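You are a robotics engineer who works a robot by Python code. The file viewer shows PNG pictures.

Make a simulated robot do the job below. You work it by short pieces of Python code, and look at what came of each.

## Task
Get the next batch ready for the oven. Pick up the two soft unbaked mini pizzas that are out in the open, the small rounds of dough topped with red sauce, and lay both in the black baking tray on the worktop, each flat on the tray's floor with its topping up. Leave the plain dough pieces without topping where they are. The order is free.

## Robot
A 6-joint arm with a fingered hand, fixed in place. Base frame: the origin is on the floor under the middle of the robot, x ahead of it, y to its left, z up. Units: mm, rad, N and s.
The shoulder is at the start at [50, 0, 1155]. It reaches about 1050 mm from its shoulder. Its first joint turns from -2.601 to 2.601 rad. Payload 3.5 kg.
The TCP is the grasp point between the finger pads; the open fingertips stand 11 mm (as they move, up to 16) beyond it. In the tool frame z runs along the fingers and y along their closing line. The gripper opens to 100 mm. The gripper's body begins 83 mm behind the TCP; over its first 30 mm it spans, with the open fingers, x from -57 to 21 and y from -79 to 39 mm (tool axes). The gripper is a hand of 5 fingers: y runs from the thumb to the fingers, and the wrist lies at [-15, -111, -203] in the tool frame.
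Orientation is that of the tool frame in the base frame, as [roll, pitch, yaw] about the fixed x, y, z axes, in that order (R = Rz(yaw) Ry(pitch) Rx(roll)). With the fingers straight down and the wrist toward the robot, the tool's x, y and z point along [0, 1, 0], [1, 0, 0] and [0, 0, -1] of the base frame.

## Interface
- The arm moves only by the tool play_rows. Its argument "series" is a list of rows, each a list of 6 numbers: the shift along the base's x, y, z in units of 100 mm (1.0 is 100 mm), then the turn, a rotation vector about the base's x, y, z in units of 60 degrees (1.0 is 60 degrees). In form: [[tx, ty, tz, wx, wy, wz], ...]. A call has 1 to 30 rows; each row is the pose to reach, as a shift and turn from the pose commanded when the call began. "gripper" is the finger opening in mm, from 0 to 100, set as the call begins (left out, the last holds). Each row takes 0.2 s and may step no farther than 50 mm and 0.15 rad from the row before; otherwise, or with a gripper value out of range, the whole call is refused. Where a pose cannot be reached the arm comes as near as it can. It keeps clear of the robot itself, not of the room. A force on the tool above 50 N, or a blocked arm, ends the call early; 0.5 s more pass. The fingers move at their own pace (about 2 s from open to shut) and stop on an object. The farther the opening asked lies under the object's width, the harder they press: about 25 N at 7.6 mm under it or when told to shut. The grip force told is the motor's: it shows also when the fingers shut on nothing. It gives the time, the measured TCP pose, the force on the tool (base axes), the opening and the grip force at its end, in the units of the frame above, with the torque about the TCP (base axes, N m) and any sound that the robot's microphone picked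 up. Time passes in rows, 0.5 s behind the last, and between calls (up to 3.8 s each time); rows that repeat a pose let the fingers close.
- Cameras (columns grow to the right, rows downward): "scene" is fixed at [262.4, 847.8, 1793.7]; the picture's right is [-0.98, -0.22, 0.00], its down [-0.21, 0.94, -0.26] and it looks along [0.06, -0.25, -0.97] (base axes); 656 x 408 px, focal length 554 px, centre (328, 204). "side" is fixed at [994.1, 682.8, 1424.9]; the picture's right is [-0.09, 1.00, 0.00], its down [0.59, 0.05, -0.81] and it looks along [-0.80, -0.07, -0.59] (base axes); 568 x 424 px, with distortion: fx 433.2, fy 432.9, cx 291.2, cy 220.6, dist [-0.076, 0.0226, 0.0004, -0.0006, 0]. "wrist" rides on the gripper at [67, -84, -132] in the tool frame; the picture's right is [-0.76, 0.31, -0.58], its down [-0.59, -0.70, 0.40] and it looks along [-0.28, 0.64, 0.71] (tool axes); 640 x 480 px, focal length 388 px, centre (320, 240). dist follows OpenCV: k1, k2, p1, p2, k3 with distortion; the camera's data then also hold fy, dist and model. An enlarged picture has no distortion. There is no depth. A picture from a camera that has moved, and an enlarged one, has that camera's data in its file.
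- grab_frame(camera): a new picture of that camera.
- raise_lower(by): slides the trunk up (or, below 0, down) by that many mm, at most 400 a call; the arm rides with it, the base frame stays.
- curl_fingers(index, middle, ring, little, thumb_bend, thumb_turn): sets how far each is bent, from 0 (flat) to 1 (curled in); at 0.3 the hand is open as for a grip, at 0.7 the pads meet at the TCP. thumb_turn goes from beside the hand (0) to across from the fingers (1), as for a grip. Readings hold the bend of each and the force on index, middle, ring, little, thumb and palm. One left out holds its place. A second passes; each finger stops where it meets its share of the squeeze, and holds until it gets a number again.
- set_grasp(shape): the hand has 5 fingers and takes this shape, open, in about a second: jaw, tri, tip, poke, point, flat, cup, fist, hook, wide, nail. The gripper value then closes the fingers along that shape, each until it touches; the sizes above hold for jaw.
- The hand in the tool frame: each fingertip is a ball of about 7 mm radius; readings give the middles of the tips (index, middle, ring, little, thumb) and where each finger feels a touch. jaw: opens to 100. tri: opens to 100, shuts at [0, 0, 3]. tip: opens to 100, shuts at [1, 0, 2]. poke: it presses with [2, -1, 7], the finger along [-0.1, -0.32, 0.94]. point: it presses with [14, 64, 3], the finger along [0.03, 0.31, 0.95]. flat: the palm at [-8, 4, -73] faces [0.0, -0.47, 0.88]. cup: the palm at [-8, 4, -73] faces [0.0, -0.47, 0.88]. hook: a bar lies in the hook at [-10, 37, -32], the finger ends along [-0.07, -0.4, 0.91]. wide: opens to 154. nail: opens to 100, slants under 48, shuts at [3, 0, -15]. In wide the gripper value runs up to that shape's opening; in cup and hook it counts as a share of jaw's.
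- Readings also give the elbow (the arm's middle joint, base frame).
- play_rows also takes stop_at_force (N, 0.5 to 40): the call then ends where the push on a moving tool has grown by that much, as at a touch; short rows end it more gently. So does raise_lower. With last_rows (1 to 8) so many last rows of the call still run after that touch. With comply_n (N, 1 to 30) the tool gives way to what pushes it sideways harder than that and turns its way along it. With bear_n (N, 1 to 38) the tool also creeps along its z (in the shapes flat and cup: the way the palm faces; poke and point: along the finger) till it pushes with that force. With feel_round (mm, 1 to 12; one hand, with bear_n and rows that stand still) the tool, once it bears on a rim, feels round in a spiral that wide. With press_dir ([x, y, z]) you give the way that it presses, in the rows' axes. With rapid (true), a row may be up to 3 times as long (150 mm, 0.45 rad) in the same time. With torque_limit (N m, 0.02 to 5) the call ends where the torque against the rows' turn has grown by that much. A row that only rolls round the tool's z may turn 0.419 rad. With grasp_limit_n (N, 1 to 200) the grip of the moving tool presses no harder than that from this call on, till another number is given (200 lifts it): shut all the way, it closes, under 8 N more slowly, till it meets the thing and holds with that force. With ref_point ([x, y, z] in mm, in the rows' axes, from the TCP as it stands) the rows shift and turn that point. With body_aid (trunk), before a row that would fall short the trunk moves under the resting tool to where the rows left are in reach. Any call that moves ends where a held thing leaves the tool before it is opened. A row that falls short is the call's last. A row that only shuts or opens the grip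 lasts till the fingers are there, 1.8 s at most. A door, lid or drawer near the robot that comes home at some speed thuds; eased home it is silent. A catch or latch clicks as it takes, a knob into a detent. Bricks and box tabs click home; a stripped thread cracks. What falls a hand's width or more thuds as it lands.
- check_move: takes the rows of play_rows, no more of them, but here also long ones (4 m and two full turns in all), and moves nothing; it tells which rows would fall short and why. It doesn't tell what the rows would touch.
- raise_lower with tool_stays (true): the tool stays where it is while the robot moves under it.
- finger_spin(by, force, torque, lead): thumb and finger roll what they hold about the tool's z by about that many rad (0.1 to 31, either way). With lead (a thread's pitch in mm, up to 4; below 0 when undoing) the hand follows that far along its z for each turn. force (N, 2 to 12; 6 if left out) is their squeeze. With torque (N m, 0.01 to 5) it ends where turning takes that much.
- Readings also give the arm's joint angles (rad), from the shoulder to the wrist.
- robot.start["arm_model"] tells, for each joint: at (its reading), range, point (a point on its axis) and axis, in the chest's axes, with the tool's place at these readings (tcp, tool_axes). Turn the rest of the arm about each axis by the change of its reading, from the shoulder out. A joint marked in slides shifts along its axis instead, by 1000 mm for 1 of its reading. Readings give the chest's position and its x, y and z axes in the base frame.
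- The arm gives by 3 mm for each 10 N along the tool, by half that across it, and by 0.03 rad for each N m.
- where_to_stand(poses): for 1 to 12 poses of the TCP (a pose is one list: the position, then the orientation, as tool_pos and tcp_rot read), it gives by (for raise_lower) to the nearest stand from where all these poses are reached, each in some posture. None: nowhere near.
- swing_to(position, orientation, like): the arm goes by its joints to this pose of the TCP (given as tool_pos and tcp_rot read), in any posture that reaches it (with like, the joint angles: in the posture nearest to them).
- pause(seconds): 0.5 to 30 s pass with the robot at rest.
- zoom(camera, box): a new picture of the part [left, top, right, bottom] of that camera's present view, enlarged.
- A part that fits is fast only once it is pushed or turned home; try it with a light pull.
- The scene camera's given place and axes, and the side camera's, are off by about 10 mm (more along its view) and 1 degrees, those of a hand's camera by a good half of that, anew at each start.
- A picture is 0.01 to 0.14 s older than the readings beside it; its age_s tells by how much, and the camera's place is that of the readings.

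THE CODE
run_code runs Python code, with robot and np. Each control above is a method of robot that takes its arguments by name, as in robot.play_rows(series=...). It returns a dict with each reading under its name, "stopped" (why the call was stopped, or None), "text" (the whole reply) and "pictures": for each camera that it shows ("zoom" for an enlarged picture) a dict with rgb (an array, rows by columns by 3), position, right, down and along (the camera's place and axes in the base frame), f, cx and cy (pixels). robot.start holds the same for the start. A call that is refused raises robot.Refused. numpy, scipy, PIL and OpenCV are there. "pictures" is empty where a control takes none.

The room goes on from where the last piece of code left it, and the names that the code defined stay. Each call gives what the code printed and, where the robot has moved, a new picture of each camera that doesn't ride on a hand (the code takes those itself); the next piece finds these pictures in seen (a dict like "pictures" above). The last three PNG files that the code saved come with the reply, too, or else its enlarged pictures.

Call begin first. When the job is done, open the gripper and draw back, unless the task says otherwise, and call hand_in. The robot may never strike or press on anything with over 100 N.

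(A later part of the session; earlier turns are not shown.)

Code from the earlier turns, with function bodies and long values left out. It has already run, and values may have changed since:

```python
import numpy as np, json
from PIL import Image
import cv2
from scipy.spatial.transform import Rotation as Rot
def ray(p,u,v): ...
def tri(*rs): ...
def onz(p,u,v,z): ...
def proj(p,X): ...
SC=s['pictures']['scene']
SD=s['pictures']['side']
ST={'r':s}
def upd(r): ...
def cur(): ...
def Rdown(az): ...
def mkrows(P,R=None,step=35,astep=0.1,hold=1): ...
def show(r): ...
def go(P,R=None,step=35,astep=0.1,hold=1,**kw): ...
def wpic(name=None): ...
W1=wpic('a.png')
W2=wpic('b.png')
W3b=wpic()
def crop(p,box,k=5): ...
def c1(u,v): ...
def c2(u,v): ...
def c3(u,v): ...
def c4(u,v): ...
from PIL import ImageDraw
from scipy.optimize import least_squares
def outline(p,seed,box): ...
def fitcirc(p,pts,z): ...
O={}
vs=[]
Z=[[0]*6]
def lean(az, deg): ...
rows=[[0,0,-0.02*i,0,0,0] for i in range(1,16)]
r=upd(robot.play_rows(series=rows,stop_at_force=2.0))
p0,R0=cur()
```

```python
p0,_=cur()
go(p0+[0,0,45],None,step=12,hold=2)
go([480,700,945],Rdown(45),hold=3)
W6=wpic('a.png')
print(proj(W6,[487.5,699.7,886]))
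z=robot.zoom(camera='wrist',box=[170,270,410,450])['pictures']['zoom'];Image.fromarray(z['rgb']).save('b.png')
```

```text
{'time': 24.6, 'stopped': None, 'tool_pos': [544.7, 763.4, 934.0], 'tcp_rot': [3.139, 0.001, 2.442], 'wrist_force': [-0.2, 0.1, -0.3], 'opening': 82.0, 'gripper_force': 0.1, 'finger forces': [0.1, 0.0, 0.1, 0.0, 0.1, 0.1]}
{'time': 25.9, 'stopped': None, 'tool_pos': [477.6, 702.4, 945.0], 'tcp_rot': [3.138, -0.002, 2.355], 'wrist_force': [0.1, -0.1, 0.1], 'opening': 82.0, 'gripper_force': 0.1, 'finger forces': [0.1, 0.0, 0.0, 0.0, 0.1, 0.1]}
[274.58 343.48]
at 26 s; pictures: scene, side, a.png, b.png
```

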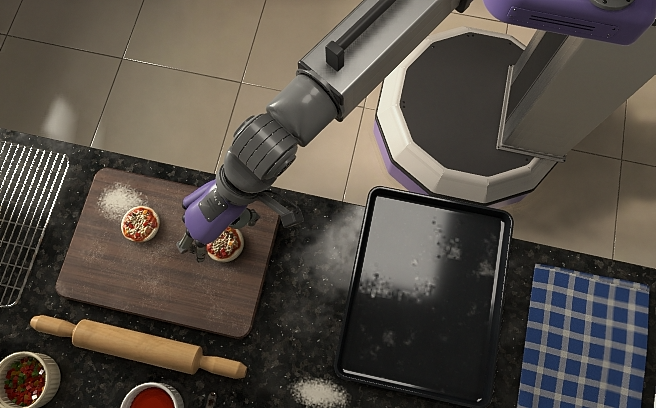

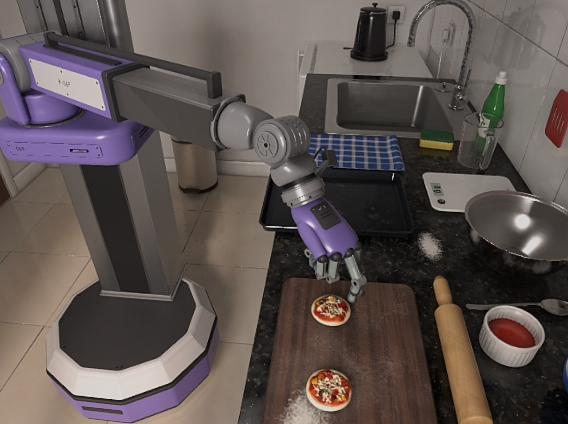

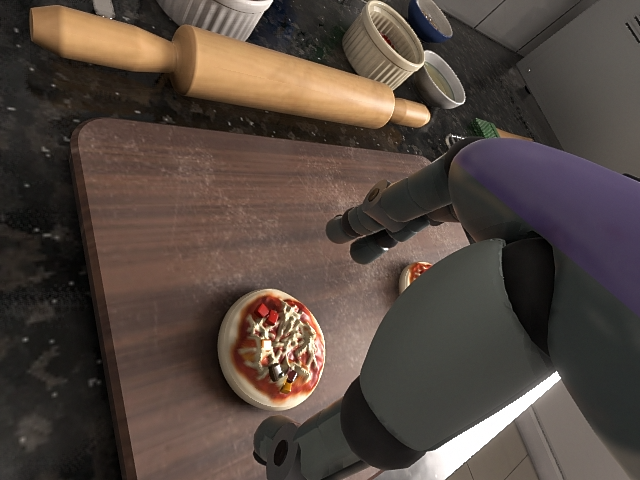

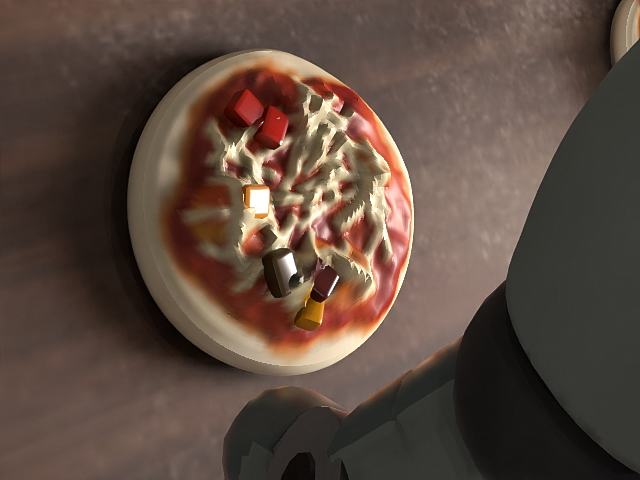

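```python
pts,vis=outline(W6,None,(218,289,326,410));print(fitcirc(W6,pts,886));Image.fromarray(vis).save('b.png')
def tips():
    p0,R0=cur();return np.array([p0+R0.apply(t) for t in ST['r']['fingertips']])
go([485,785,935],Rdown(20),hold=2)
go([485,785,902],None,step=12,hold=2)
print(tips())
rows=[[0,0,-0.015*i,0,0,0] for i in range(1,16)]
r=upd(robot.play_rows(series=rows,stop_at_force=2.5));print(r['text'])
print(tips())
r=upd(robot.pause(seconds=0.6));show(r)
W7=wpic('a.png')
```

```text
(array([487.64, 698.49,  33.25]), np.float64(0.7142650896583765))
{'time': 27.5, 'stopped': None, 'tool_pos': [487.1, 780.9, 934.9], 'tcp_rot': [3.14, -0.003, 1.916], 'wrist_force': [-0.3, 0.1, -0.1], 'opening': 82.0, 'gripper_force': 0.1, 'finger forces': [0.0, 0.0, 0.0, 0.0, 0.1, 0.1]}
{'time': 28.5, 'stopped': None, 'tool_pos': [483.8, 786.4, 903.0], 'tcp_rot': [3.14, -0.003, 1.918], 'wrist_force': [0.2, 0.1, -0.1], 'opening': 82.0, 'gripper_force': 0.1, 'finger forces': [0.1, 0.0, 0.0, 0.1, 0.0, 0.0]}
[[524.68 810.98 900.6 ]
 [531.95 795.01 899.25]
 [475.57 759.58 944.31]
 [479.87 749.41 950.77]
 [437.83 769.45 900.42]]
time: 31.6
tool_pos: [484.6, 787.2, 887.9]
tcp_rot: [-3.141, -0.003, 1.918]
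wrist_force: [0.0, 0.4, 1.0]
ft_torque: [-0.03, 0.07, 0.01]
opening: 81.3
gripper_force: 0.0
shape: tri
bend: [0.37, 0.37, 0.94, 0.96, 0.38, 0.99]
finger forces: [0.1, 0.0, 0.0, 0.1, 1.1, 0.0]
fingertips: [[9.2, 46.8, 2.5], [-8.3, 48.2, 3.8], [-22.3, -16.8, -41.4], [-33.3, -16.2, -47.9], [-0.3, -49.0, 2.5]]
touch: [-, -, -, -, [3.4, -53.7, 11.8]]
joint angles: [-1.141, 1.494, 0.0, 0.328, -0.508, -1.066, 0.948]
elbow: [342.2, 641.1, 1099.6]
joints allow a turn about the tool's z of: [0.0, -1.222]
trunk travel left (down, up): [-650.0, 60.0]
chest position: [0.5, 1.8, 1154.9]
chest axes: [[1.0, 0.0, -0.0002], [0.0, 1.0, -0.0024], [0.0002, 0.0024, 1.0]]
stopped in row 13: the force on the tool changed by as much as was asked; the commanded pose now lies on the row's line, as far along as the tool got
[[525.47 811.78 885.4 ]
 [532.74 795.81 884.05]
 [476.46 760.41 929.24]
 [480.77 750.25 935.71]
 [438.62 770.25 885.43]]
{'time': 32.1, 'stopped': None, 'tool_pos': [484.5, 787.2, 887.9], 'tcp_rot': [-3.141, -0.003, 1.918], 'wrist_force': [0.8, 0.2, 1.7], 'opening': 81.4, 'gripper_force': 0.0, 'finger forces': [0.0, 0.0, 0.1, 0.0, 1.2, 0.0]}
at 32 s; pictures: scene, side, b.png, a.png
```

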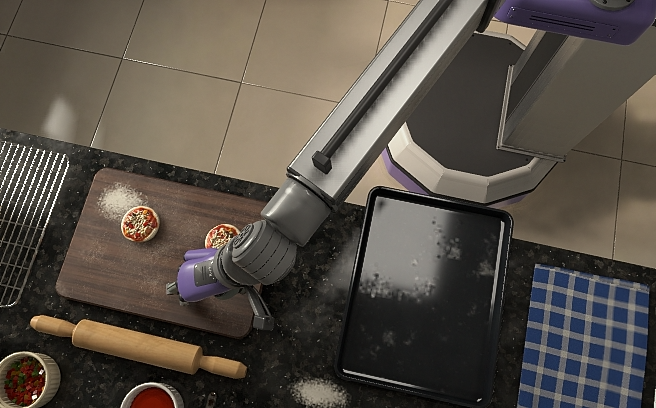

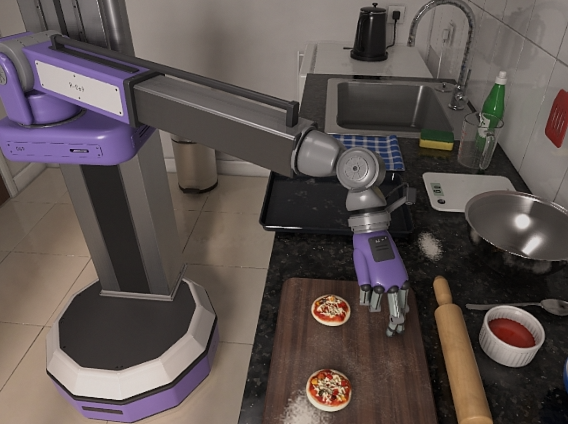

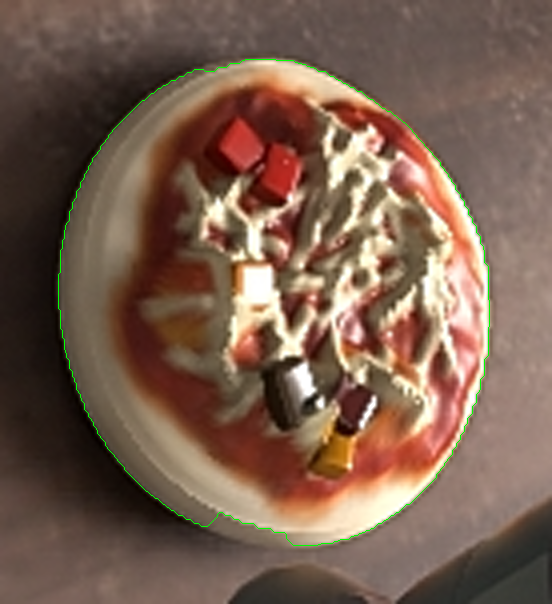

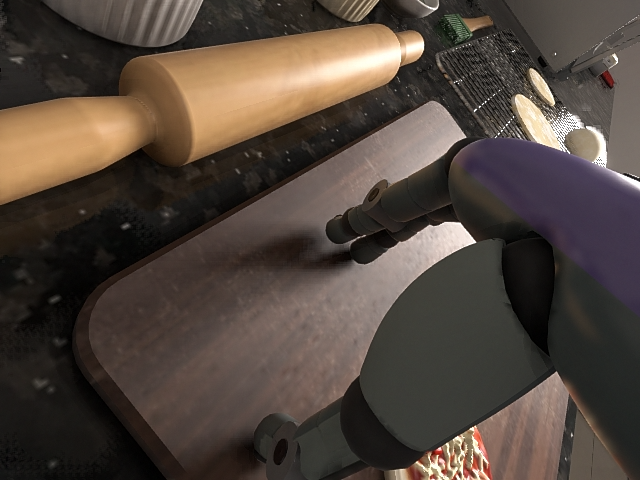

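```python
CMD={}
def setcmd():
    CMD['p'],CMD['R']=cur()
def mv(P,R=None,step=35,astep=0.1,hold=2,smooth=False,**kw):
    p0,R0=CMD['p'],CMD['R']
    P=np.array(P,float);R=R0 if R is None else R
    dp=P-p0;rv=(R*R0.inv()).as_rotvec()
    n=int(max(1,np.ceil(np.linalg.norm(dp)/step),np.ceil(np.linalg.norm(rv)/astep)))
    ts=np.arange(1,n+1)/n
    if smooth:
        n=int(np.ceil(n*1.5));ts=(1-np.cos(np.pi*np.arange(1,n+1)/n))/2
    rows=[[float(x) for x in np.r_[dp*t/100,rv*t/(np.pi/3)]] for t in ts]
    rows+=[rows[-1]]*hold
    assert len(rows)<=30,len(rows)
    r=upd(robot.play_rows(series=rows,**kw));show(r)
    if r['stopped']:
        pm,_=cur();t=np.clip((pm-p0)@dp/max(dp@dp,1e-6),0,1)
        CMD['p']=p0+dp*t;CMD['R']=Rot.from_rotvec(rv*t)*R0;print(r['text'].splitlines()[-1])
    else: CMD['p'],CMD['R']=P,R
    return r
setcmd()
mv(CMD['p']+[0,0,42],step=15,hold=0)
A=np.array([487.6,698.8])
mv([*A,930],Rdown(50),gripper=88)
mv([*A,912],step=8)
W8=wpic()
def overlay(p,c,z,rad=32.5,name='a.png'):
    im=Image.fromarray(p['rgb']).resize((1280,960),Image.BICUBIC);d=ImageDraw.Draw(im)
    for zz,col in((z,'cyan'),(z+12,'lime')):
        pts=[tuple(proj(p,[c[0]+rad*np.cos(t),c[1]+rad*np.sin(t),zz])*2+.5) for t in np.linspace(0,2*np.pi,60)]
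        d.line(pts,fill=col)
    for t in tips()[[0,1,4]]:
        a_=proj(p,t)*2+.5;b_=proj(p,[t[0],t[1],z+9])*2+.5;d.line([tuple(a_),tuple(b_)],fill='yellow');d.ellipse([b_[0]-4,b_[1]-4,b_[0]+4,b_[1]+4],outline='yellow')
    im.save(name)
overlay(W8,A,877)
print(tips())
```

```text
{'time': 33.1, 'stopped': None, 'tool_pos': [482.9, 785.9, 928.6], 'tcp_rot': [3.14, -0.003, 1.918], 'wrist_force': [0.2, 0.3, -0.5], 'opening': 82.2, 'gripper_force': 0.1, 'finger forces': [0.0, 0.0, 0.1, 0.0, 0.0, 0.1]}
{'time': 34.9, 'stopped': None, 'tool_pos': [487.4, 698.9, 930.8], 'tcp_rot': [-3.139, 0.007, 2.447], 'wrist_force': [0.0, -0.4, -0.4], 'opening': 87.7, 'gripper_force': 0.1, 'finger forces': [0.0, 0.0, 0.1, 0.1, 0.1, 0.0]}
{'time': 35.9, 'stopped': None, 'tool_pos': [487.1, 697.9, 911.2], 'tcp_rot': [-3.139, 0.007, 2.445], 'wrist_force': [-0.3, 0.0, 0.0], 'opening': 87.7, 'gripper_force': 0.1, 'finger forces': [0.0, 0.1, 0.1, 0.0, 0.1, 0.1]}
[[512.31 742.51 908.6 ]
 [526.74 731.22 906.93]
 [493.27 670.97 952.8 ]
 [502.07 664.42 959.37]
 [453.38 657.39 908.14]]
at 36 s; pictures: scene, side, a.png
```

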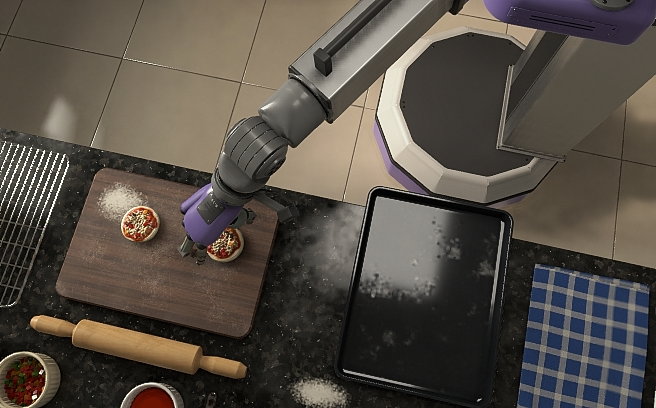

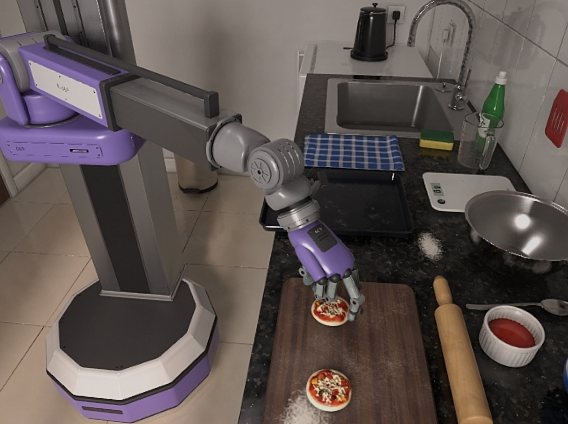

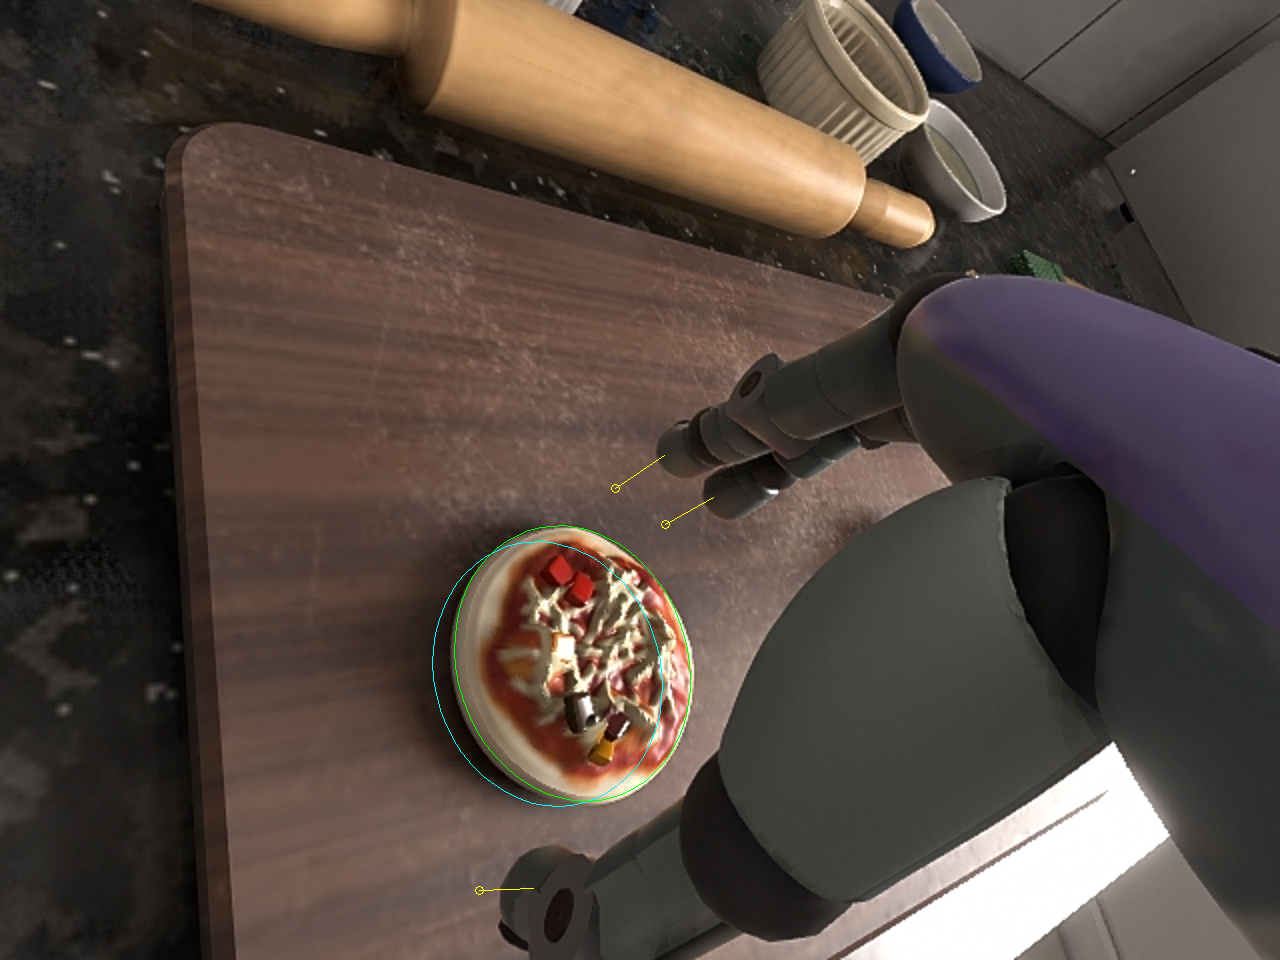

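```python
mv([*A,890],step=4,stop_at_force=3)
print(tips())
wpic('a.png')
r=upd(robot.play_rows(series=Z*3,gripper=74,grasp_limit_n=3));show(r)
r=upd(robot.play_rows(series=Z*12,gripper=54,grasp_limit_n=3));print(r['text'])
wpic('b.png')
```

```text
{'time': 37.7, 'stopped': None, 'tool_pos': [488.2, 697.3, 888.9], 'tcp_rot': [-3.139, 0.007, 2.445], 'wrist_force': [0.4, 0.0, -0.1], 'opening': 87.7, 'gripper_force': 0.0, 'finger forces': [0.0, 0.0, 0.1, 0.0, 0.0, 0.1]}
[[513.41 741.91 886.3 ]
 [527.84 730.62 884.63]
 [494.37 670.37 930.5 ]
 [503.17 663.82 937.07]
 [454.48 656.79 885.84]]
{'time': 38.9, 'stopped': None, 'tool_pos': [488.3, 697.2, 889.0], 'tcp_rot': [-3.139, 0.007, 2.445], 'wrist_force': [-0.4, 0.3, 0.3], 'opening': 74.2, 'gripper_force': 0.0, 'finger forces': [0.0, 0.1, 0.0, 0.2, 0.0, 0.0]}
time: 42.6
tool_pos: [488.3, 697.3, 889.0]
tcp_rot: [-3.139, 0.007, 2.445]
wrist_force: [-0.5, -0.2, -0.2]
mean force: [0.25, 0.13, -0.05]
ft_torque: [0.01, 0.0, 0.04]
opening: 54.0
gripper_force: 0.4
shape: tri
bend: [0.48, 0.5, 0.95, 0.97, 0.49, 1.0]
finger forces: [0.0, 0.1, 0.1, 0.1, 0.0, 0.0]
fingertips: [[9.5, 34.3, 3.5], [-8.8, 32.4, 2.7], [-22.7, -16.4, -42.7], [-33.1, -17.1, -51.3], [0.4, -33.1, 2.8]]
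joint angles: [-1.012, 1.487, 0.0, 0.232, -0.115, -0.852, 0.183]
elbow: [375.4, 515.9, 1105.6]
joints allow a turn about the tool's z of: [1.396, -1.396]
trunk travel left (down, up): [-650.0, 60.0]
chest position: [0.7, 1.6, 1154.9]
chest axes: [[1.0, 0.0, -0.0003], [0.0, 1.0, -0.0022], [0.0003, 0.0022, 1.0]]
at 43 s; pictures: scene, side, a.png, b.png
```

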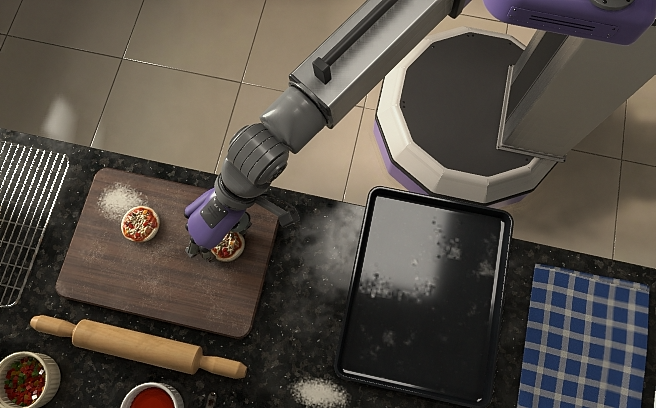

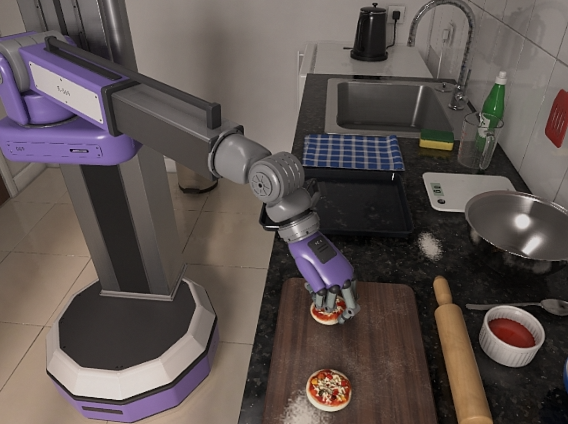

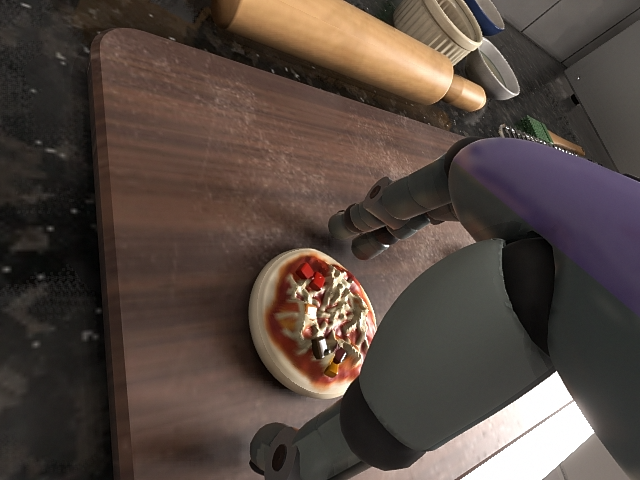

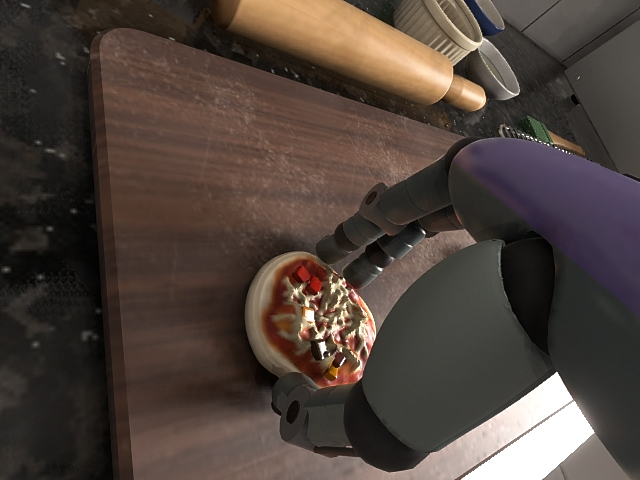

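```python
def zz(cam,box,name):
    z=robot.zoom(camera=cam,box=box)['pictures']['zoom'];Image.fromarray(z['rgb']).save(name);return z
zz('wrist',[200,230,440,410],'a.png')
zz('side',[290,275,380,340],'b.png')
zz('scene',[175,215,265,275],'w.png');
```

```text
at 43 s; pictures: a.png, b.png, w.png
```

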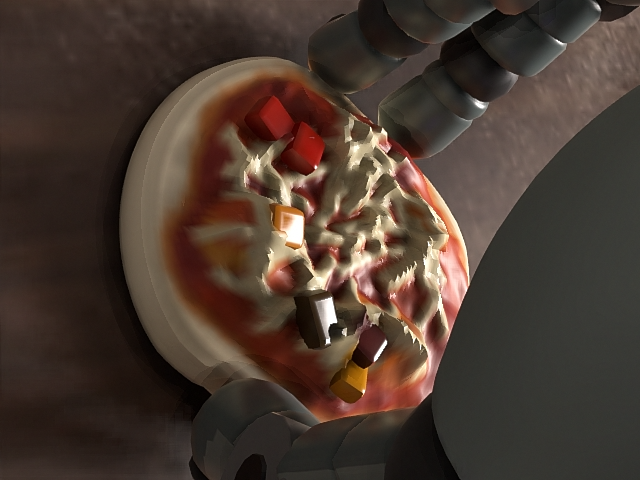

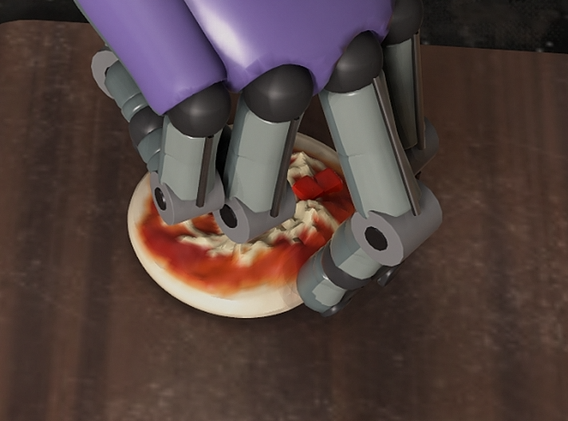

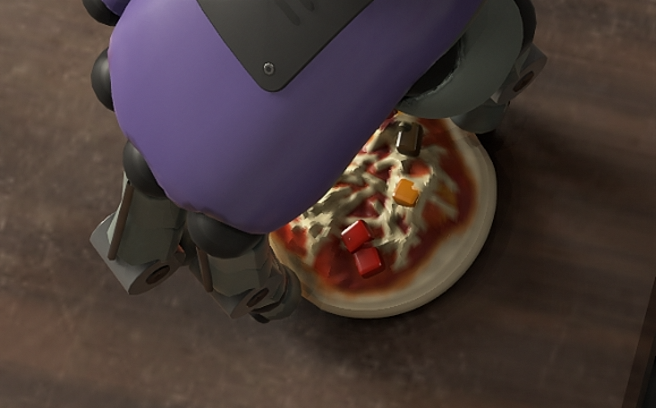

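```python
r=upd(robot.play_rows(series=Z*6,gripper=49,grasp_limit_n=3));show(r);print(r['fingertips'],r.get('mean force'))
zz('wrist',[200,230,440,410],'a.png')
r=mv([*A,905],step=3,hold=4);print(r['text'])
zz('wrist',[200,230,440,410],'b.png')
zz('side',[285,265,385,340],'w.png');
```

```text
{'time': 44.4, 'stopped': None, 'tool_pos': [488.3, 697.3, 889.1], 'tcp_rot': [-3.139, 0.007, 2.445], 'wrist_force': [0.9, -0.2, 0.4], 'opening': 46.6, 'gripper_force': 0.7, 'finger forces': [0.0, 0.1, 0.0, 0.0, 0.0, 0.1]}
[[9.2, 31.9, 4.2], [-9.4, 29.7, 3.9], [-24.2, -18.1, -45.9], [-33.0, -17.0, -52.5], [0.1, -29.6, 3.0]] [0.33, 0.0, 0.14]
{'time': 45.5, 'stopped': 'stopped in row 4: the held thing left the tool; the commanded pose is now the measured one', 'tool_pos': [487.4, 696.9, 893.9], 'tcp_rot': [-3.139, 0.007, 2.445], 'wrist_force': [-0.6, -0.3, -0.3], 'opening': 51.4, 'gripper_force': 0.0, 'finger forces': [0.0, 0.1, 0.0, 0.0, 0.0, 0.1]}
stopped in row 4: the held thing left the tool; the commanded pose is now the measured one
time: 45.5
tool_pos: [487.4, 696.9, 893.9]
tcp_rot: [-3.139, 0.007, 2.445]
wrist_force: [-0.6, -0.3, -0.3]
ft_torque: [0.01, 0.01, 0.0]
opening: 51.4
gripper_force: 0.0
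shape: tri
bend: [0.5, 0.5, 0.93, 0.96, 0.49, 1.0]
finger forces: [0.0, 0.1, 0.0, 0.0, 0.0, 0.1]
fingertips: [[9.2, 31.9, 4.2], [-8.8, 32.0, 4.1], [-22.6, -17.0, -40.7], [-33.2, -16.0, -49.1], [0.2, -32.0, 2.5]]
joint angles: [-1.012, 1.494, 0.0, 0.232, -0.113, -0.86, 0.182]
elbow: [370.3, 516.5, 1107.4]
joints allow a turn about the tool's z of: [1.396, -1.396]
trunk travel left (down, up): [-650.0, 60.0]
chest position: [0.7, 1.6, 1154.9]
chest axes: [[1.0, 0.0, -0.0003], [0.0, 1.0, -0.0022], [0.0003, 0.0022, 1.0]]
stopped in row 4: the held thing left the tool; the commanded pose is now the measured one
at 46 s; pictures: scene, side, a.png, b.png, w.png
```

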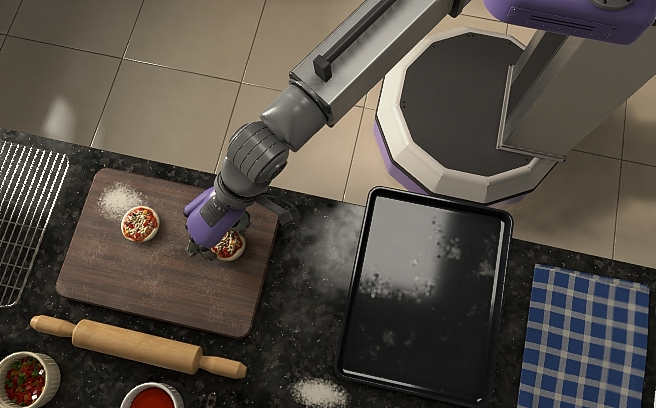

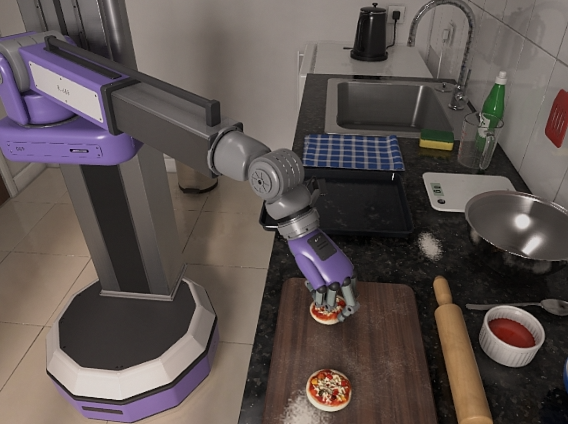

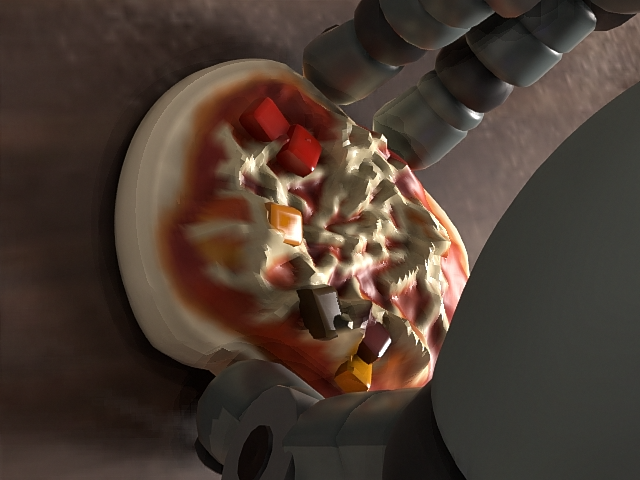

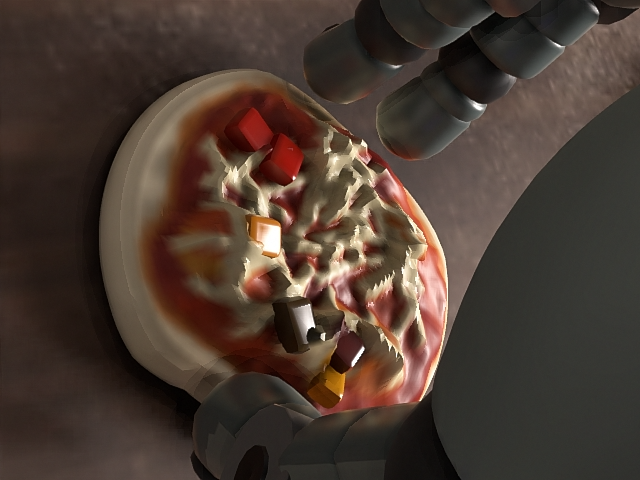

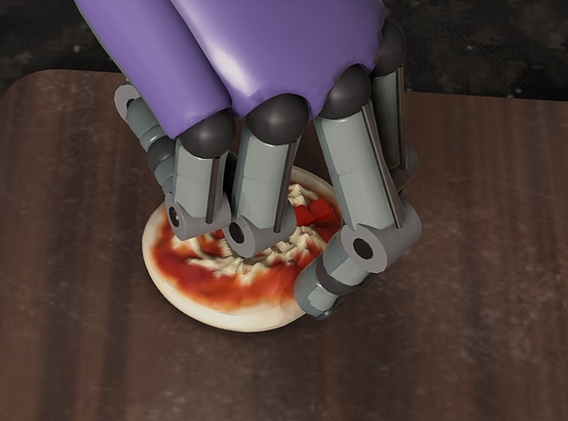

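```python
setcmd()
r=upd(robot.play_rows(series=Z*3,gripper=80))
mv([*A,945],step=15)
W9=wpic('a.png')
zz('wrist',[170,270,410,450],'b.png')
mv([470,640,1080],Rdown(85),hold=3)
zz('scene',[185,212,265,272],'w.png');
```

```text
{'time': 48.2, 'stopped': None, 'tool_pos': [485.9, 701.0, 947.9], 'tcp_rot': [-3.139, 0.007, 2.445], 'wrist_force': [-1.2, -0.1, -0.3], 'opening': 80.5, 'gripper_force': 0.1, 'finger forces': [0.0, 0.0, 0.0, 0.0, 0.0, 0.0]}
{'time': 50.4, 'stopped': None, 'tool_pos': [471.3, 641.4, 1082.6], 'tcp_rot': [-3.137, 0.003, 3.053], 'wrist_force': [0.1, -0.2, -0.6], 'opening': 80.5, 'gripper_force': 0.0, 'finger forces': [0.1, 0.0, 0.0, 0.0, 0.0, 0.1]}
at 50 s; pictures: scene, side, a.png, b.png, w.png
```

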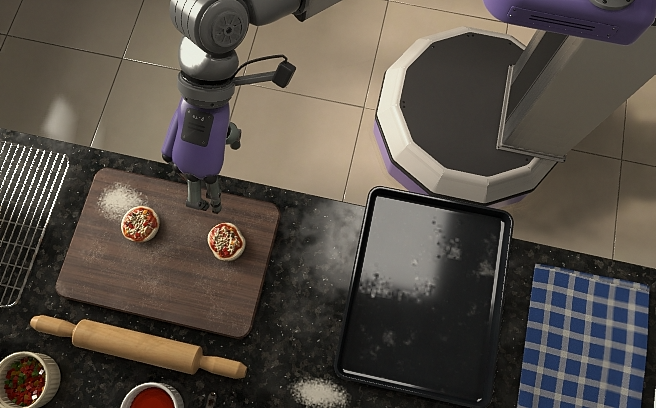

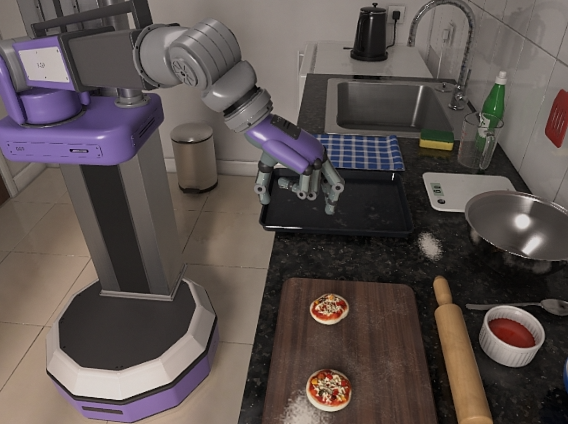

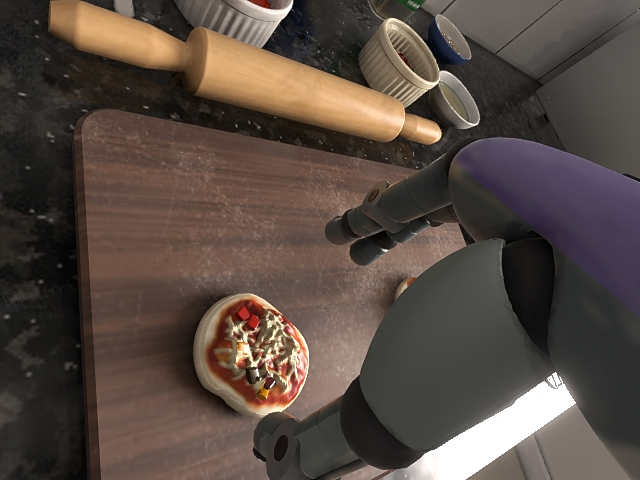

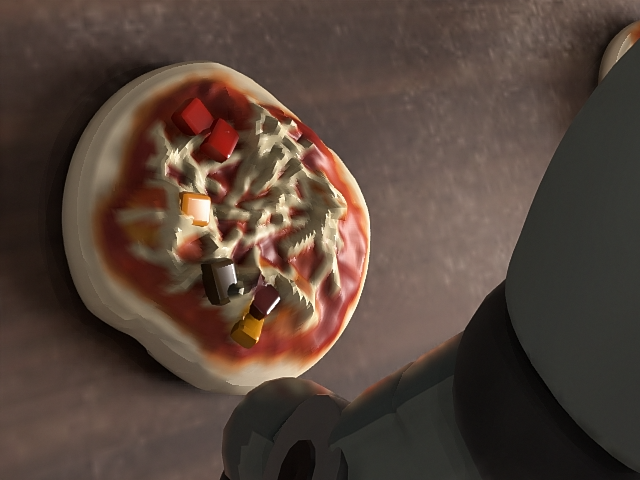

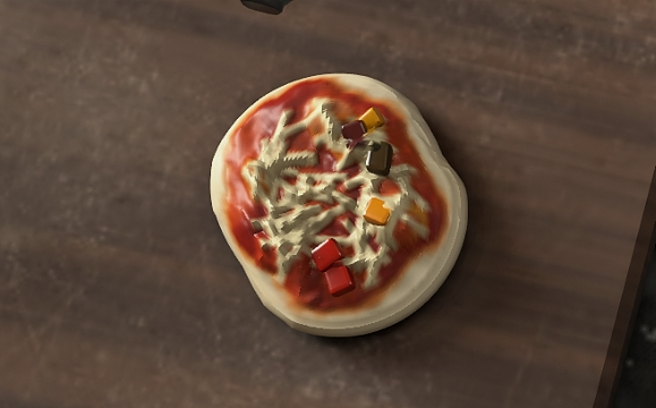

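```python
mv([560,560,1120],Rdown(85),hold=3)
c=proj(SD,cur()[0]);print(c)
box=[int(c[0]-65),int(c[1]-45),int(c[0]+65),int(c[1]+50)]
ims=[]
for sh,gs in(('tri',(65,50)),('nail',(65,50,42,34))):
    r=upd(robot.set_grasp(shape=sh))
    for g in gs:
        r=upd(robot.play_rows(series=Z*4,gripper=g));print(sh,g,r['opening'],r['fingertips'][:2],r['fingertips'][4])
        if g==50:
            for i in range(3):
                r=upd(robot.pause(seconds=0.5));print('   ',r['opening'],r['fingertips'][:2],r['fingertips'][4])
        ims.append(robot.zoom(camera='side',box=box)['pictures']['zoom']['rgb'])
Image.fromarray(np.vstack([np.hstack(ims[:2]),np.hstack(ims[2:4]),np.hstack(ims[4:])])).save('a.png')
```

```text
{'time': 51.9, 'stopped': None, 'tool_pos': [557.6, 560.5, 1123.1], 'tcp_rot': [-3.137, 0.003, 3.053], 'wrist_force': [-0.4, 0.3, 0.0], 'opening': 80.5, 'gripper_force': 0.1, 'finger forces': [0.1, 0.0, 0.0, 0.0, 0.0, 0.0]}
[225.75 204.11]
tri 65 63.9 [[8.8, 39.2, 3.7], [-8.7, 40.4, 5.0]] [0.5, -40.6, 2.9]
tri 50 49.9 [[9.2, 31.6, 3.5], [-8.8, 32.2, 3.0]] [0.4, -33.1, 2.9]
    49.9 [[8.7, 31.4, 4.5], [-8.8, 32.2, 3.0]] [0.4, -33.1, 2.9]
    49.9 [[8.7, 31.4, 4.5], [-8.8, 32.2, 3.0]] [0.4, -33.1, 2.9]
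    49.9 [[8.7, 31.4, 4.5], [-8.8, 32.2, 3.0]] [0.4, -33.1, 2.9]
nail 65 68.2 [[0.5, 35.0, -1.5], [-7.5, -14.0, -39.7]] [-0.3, -37.5, 0.8]
nail 50 49.9 [[0.6, 32.2, -13.0], [-7.9, -11.7, -32.1]] [0.8, -32.0, -11.5]
    50.3 [[0.4, 31.2, -11.4], [-7.9, -11.7, -32.1]] [2.0, -32.7, -12.4]
    50.3 [[0.4, 31.2, -11.4], [-7.9, -11.7, -32.1]] [2.0, -32.7, -12.4]
    50.3 [[0.4, 31.2, -11.4], [-7.9, -11.7, -32.1]] [2.0, -32.7, -12.4]
nail 42 42.4 [[0.6, 28.5, -14.4], [-8.3, -11.1, -32.8]] [0.6, -28.1, -12.9]
nail 34 33.7 [[2.5, 24.1, -14.6], [-8.9, -12.4, -32.8]] [1.2, -24.6, -14.3]
at 67 s; pictures: scene, side, a.png
```

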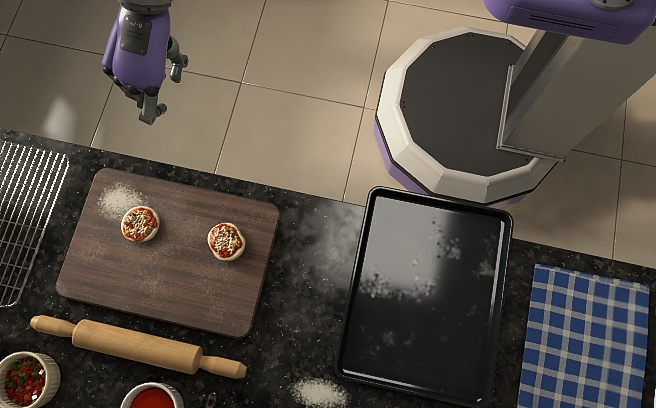

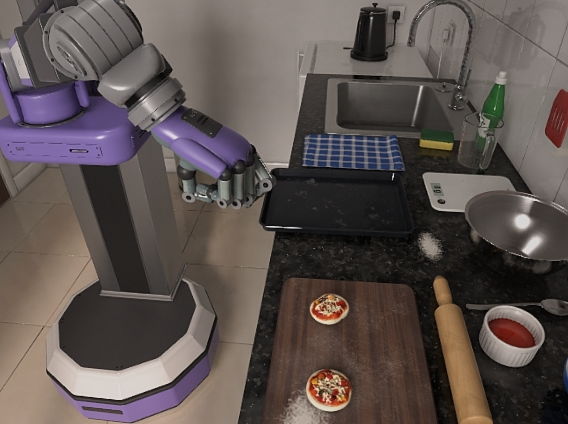

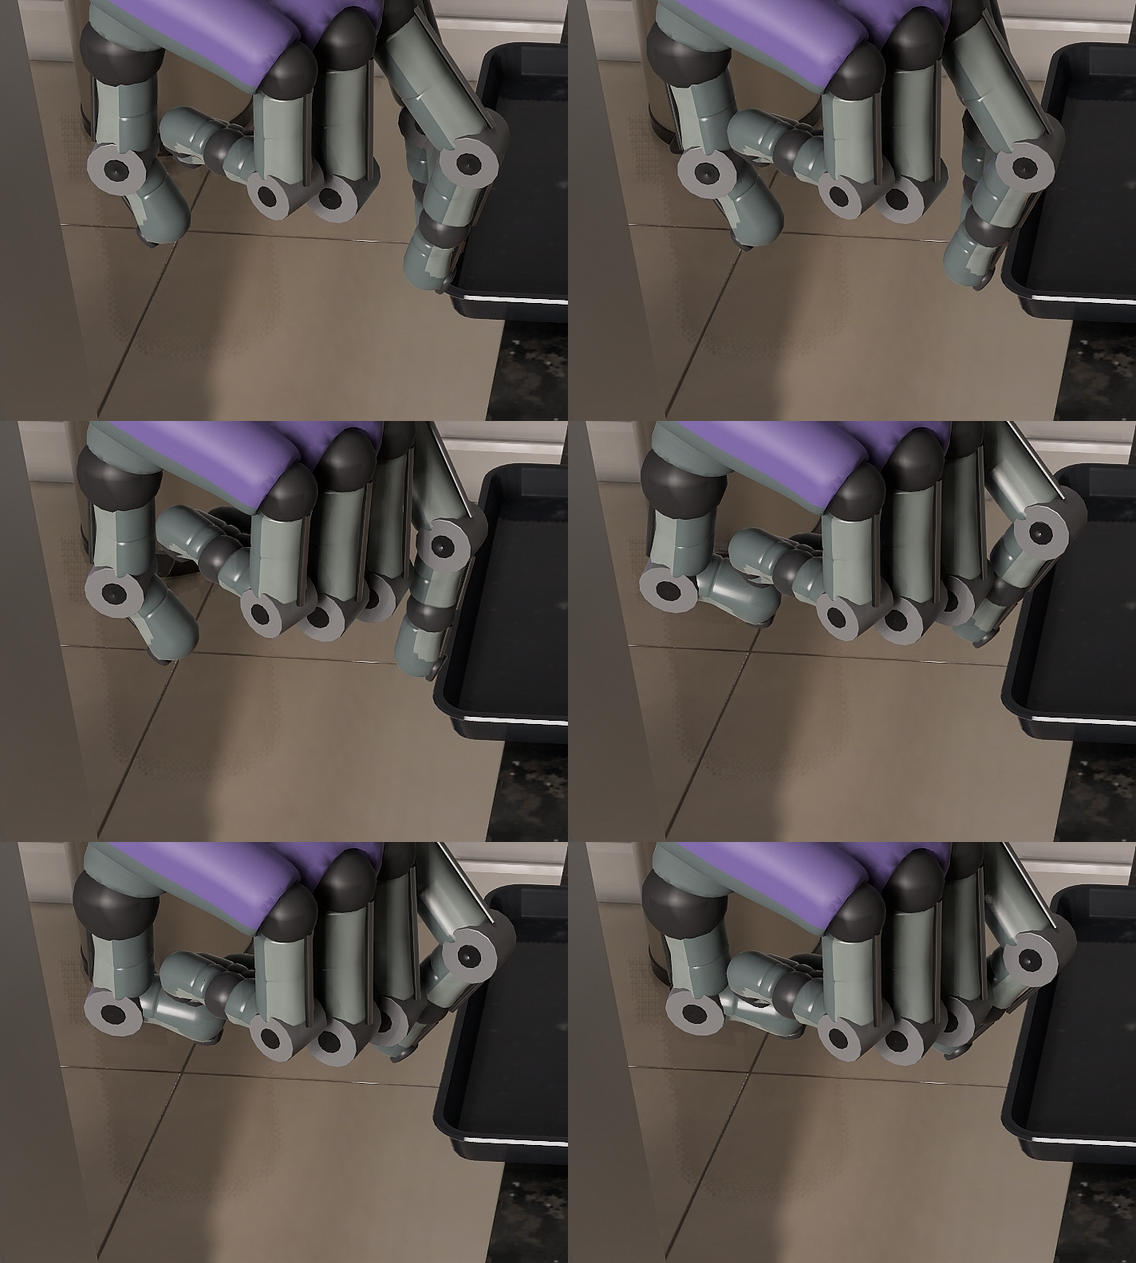

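```python
r=upd(robot.set_grasp(shape='tri'))
r=upd(robot.play_rows(series=Z*2,gripper=55))
for n,(u,v) in dict(a=(373,189),b=(512,216),c=(337,374),d=(488,407)).items(): print(n,onz(SC,u,v,878))
print('A by scene',onz(SC,225,242,886),'B',onz(SC,140,223,886))
mv([330,680,1010],Rdown(45),hold=0)
mv([140,700,990],Rdown(45),hold=3)
T1=wpic('a.png')
mv([140,730,900],Rdown(45),hold=3)
T2=wpic('b.png')
```

```text
a [245.01 567.11 878.  ]
b [  4.72 563.07 878.  ]
c [241.06 878.64 878.  ]
d [  0.74 875.96 878.  ]
A by scene [467.96 713.02 886.  ] B [616.   712.48 886.  ]
{'time': 72.5, 'stopped': None, 'tool_pos': [330.4, 681.1, 1011.8], 'tcp_rot': [-3.138, -0.001, 2.36], 'wrist_force': [0.0, 1.1, 0.4], 'opening': 54.1, 'gripper_force': 0.0, 'finger forces': [0.0, 0.0, 0.1, 0.0, 0.1, 0.0]}
{'time': 75.3, 'stopped': None, 'tool_pos': [138.2, 700.8, 991.2], 'tcp_rot': [-3.138, 0.001, 2.36], 'wrist_force': [0.3, 0.0, -0.1], 'opening': 54.1, 'gripper_force': 0.0, 'finger forces': [0.1, 0.0, 0.0, 0.1, 0.0, 0.0]}
{'time': 76.6, 'stopped': None, 'tool_pos': [139.8, 731.5, 899.8], 'tcp_rot': [-3.138, 0.001, 2.36], 'wrist_force': [-0.3, 0.5, 0.7], 'opening': 54.1, 'gripper_force': 0.1, 'finger forces': [0.0, 0.0, 0.0, 0.0, 0.1, 0.1]}
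at 77 s; pictures: scene, side, a.png, b.png
```

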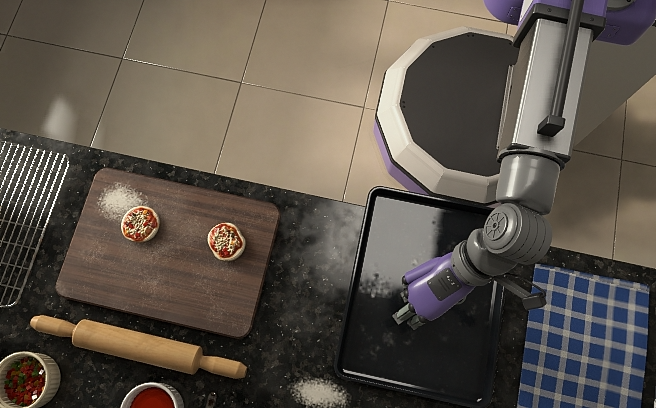

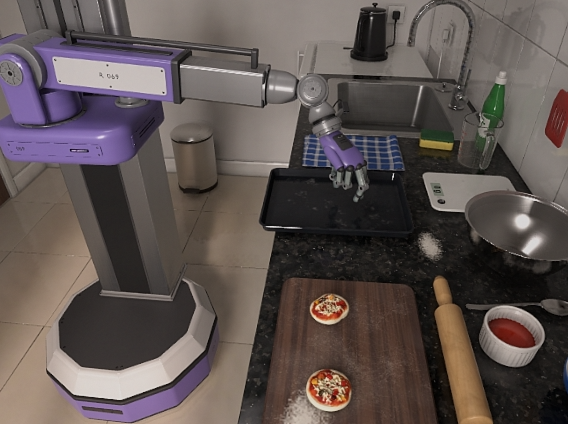

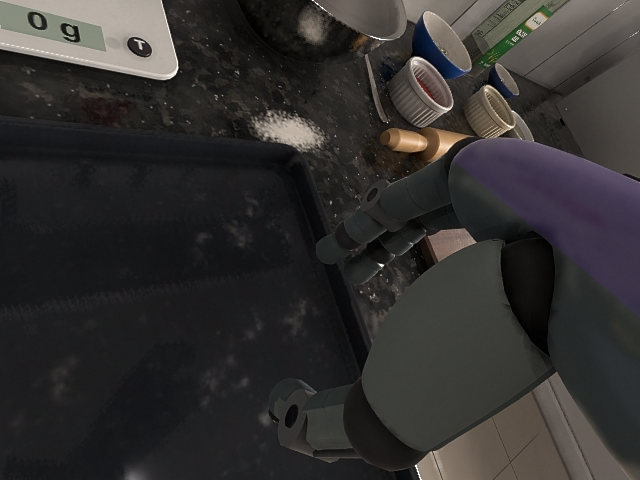

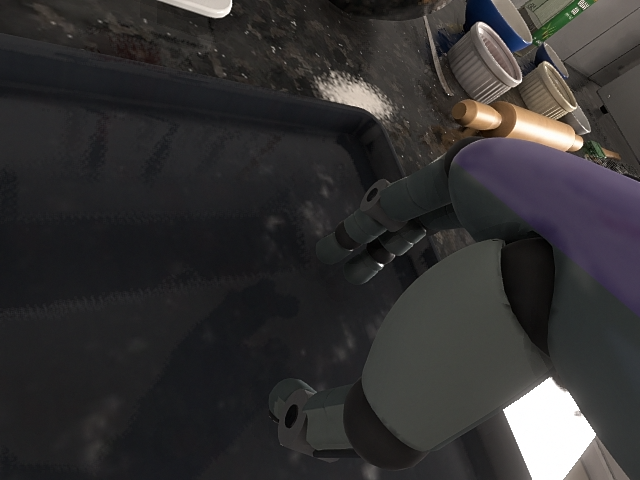

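```python
print('corner',tri(ray(T1,298,150),ray(T2,373,114)))
r=mv([140,730,860],step=1.5,hold=0,stop_at_force=2.5)
print(r['text']);print(tips())
mv([140,730,960],step=25,hold=1)
```

```text
corner (array([262.63, 868.7 , 882.05]), [1.1, 1.1])
{'time': 81.0, 'stopped': "stopped in row 20: the force on the tool changed by as much as was asked; the commanded pose now lies on the row's line, as far along as the tool got", 'tool_pos': [138.6, 729.9, 874.9], 'tcp_rot': [-3.137, 0.001, 2.36], 'wrist_force': [0.2, 0.5, 0.1], 'opening': 54.0, 'gripper_force': 0.1, 'finger forces': [0.0, 0.0, 0.0, 0.1, 0.2, 0.1]}
stopped in row 20: the force on the tool changed by as much as was asked; the commanded pose now lies on the row's line, as far along as the tool got
time: 81.0
tool_pos: [138.6, 729.9, 874.9]
tcp_rot: [-3.137, 0.001, 2.36]
wrist_force: [0.2, 0.5, 0.1]
ft_torque: [-0.01, -0.03, 0.01]
opening: 54.0
gripper_force: 0.1
shape: tri
bend: [0.49, 0.48, 0.94, 0.96, 0.48, 1.0]
finger forces: [0.0, 0.0, 0.0, 0.1, 0.2, 0.1]
fingertips: [[9.7, 33.9, 3.5], [-9.0, 34.6, 4.0], [-23.9, -15.9, -40.5], [-33.8, -15.9, -49.0], [0.3, -36.0, 2.9]]
joint angles: [-1.536, 1.454, 0.0, 0.164, -0.501, -1.011, 0.922]
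elbow: [70.8, 540.5, 1092.7]
joints allow a turn about the tool's z of: [1.745, -2.793]
trunk travel left (down, up): [-650.0, 60.0]
chest position: [-1.5, 3.2, 1154.2]
chest axes: [[1.0, 0.0, 0.0005], [0.0, 1.0, -0.0022], [-0.0005, 0.0022, 1.0]]
stopped in row 20: the force on the tool changed by as much as was asked; the commanded pose now lies on the row's line, as far along as the tool got
[[155.59 760.78 871.23]
 [169.35 748.1  870.75]
 [144.47 701.94 915.5 ]
 [151.51 695.   924.01]
 [113.02 704.55 872.17]]
{'time': 82.5, 'stopped': None, 'tool_pos': [138.7, 731.8, 960.7], 'tcp_rot': [-3.138, 0.001, 2.36], 'wrist_force': [-0.1, 0.8, 0.4], 'opening': 54.0, 'gripper_force': 0.0, 'finger forces': [0.0, 0.0, 0.0, 0.0, 0.0, 0.0]}
at 83 s; pictures: scene, side
```

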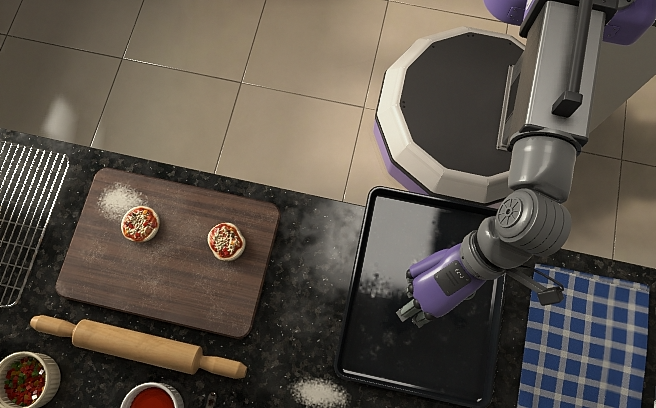

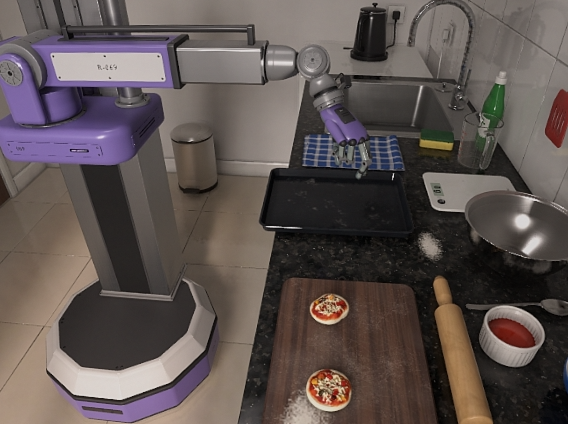

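```python
pts,vis=outline(W9,None,(193,293,309,418));print(fitcirc(W9,pts,886))
P=np.array([onz(W9,u,v,886)[:2] for u,v in pts]);print(cv2.fitEllipse(P.astype(np.float32)))
rows=mkrows([485,695,950],Rdown(115));print(len(rows),robot.check_move(series=rows)['text'])
mv([485,696,950],Rdown(115),gripper=88,hold=3)
print(ST['r']['joint angles'])
W10=wpic('a.png')
Image.fromarray(vis).save('b.png')
```

```text
(array([484.12, 697.9 ,  33.25]), np.float64(1.830884972424184))
((483.9989318847656, 697.5293579101562), (60.9049072265625, 70.185546875), 50.1112174987793)
14 every row is in reach
fingertips at the last pose, as now bent (base frame): [[464.0, 721.0, 946.0], [480.0, 730.0, 946.0], [515.0, 690.0, 991.0], [524.0, 694.0, 999.0], [501.0, 662.0, 947.0]]
{'time': 86.7, 'stopped': None, 'tool_pos': [484.6, 700.5, 952.4], 'tcp_rot': [-3.136, 0.001, -2.704], 'wrist_force': [0.1, 0.1, -0.4], 'opening': 89.5, 'gripper_force': 0.0, 'finger forces': [0.0, 0.0, 0.0, 0.0, 0.0, 0.0]}
[-0.885, 1.574, 0.0, 0.302, 0.592, -1.311, -1.204]
at 87 s; pictures: scene, side, a.png, b.png
```

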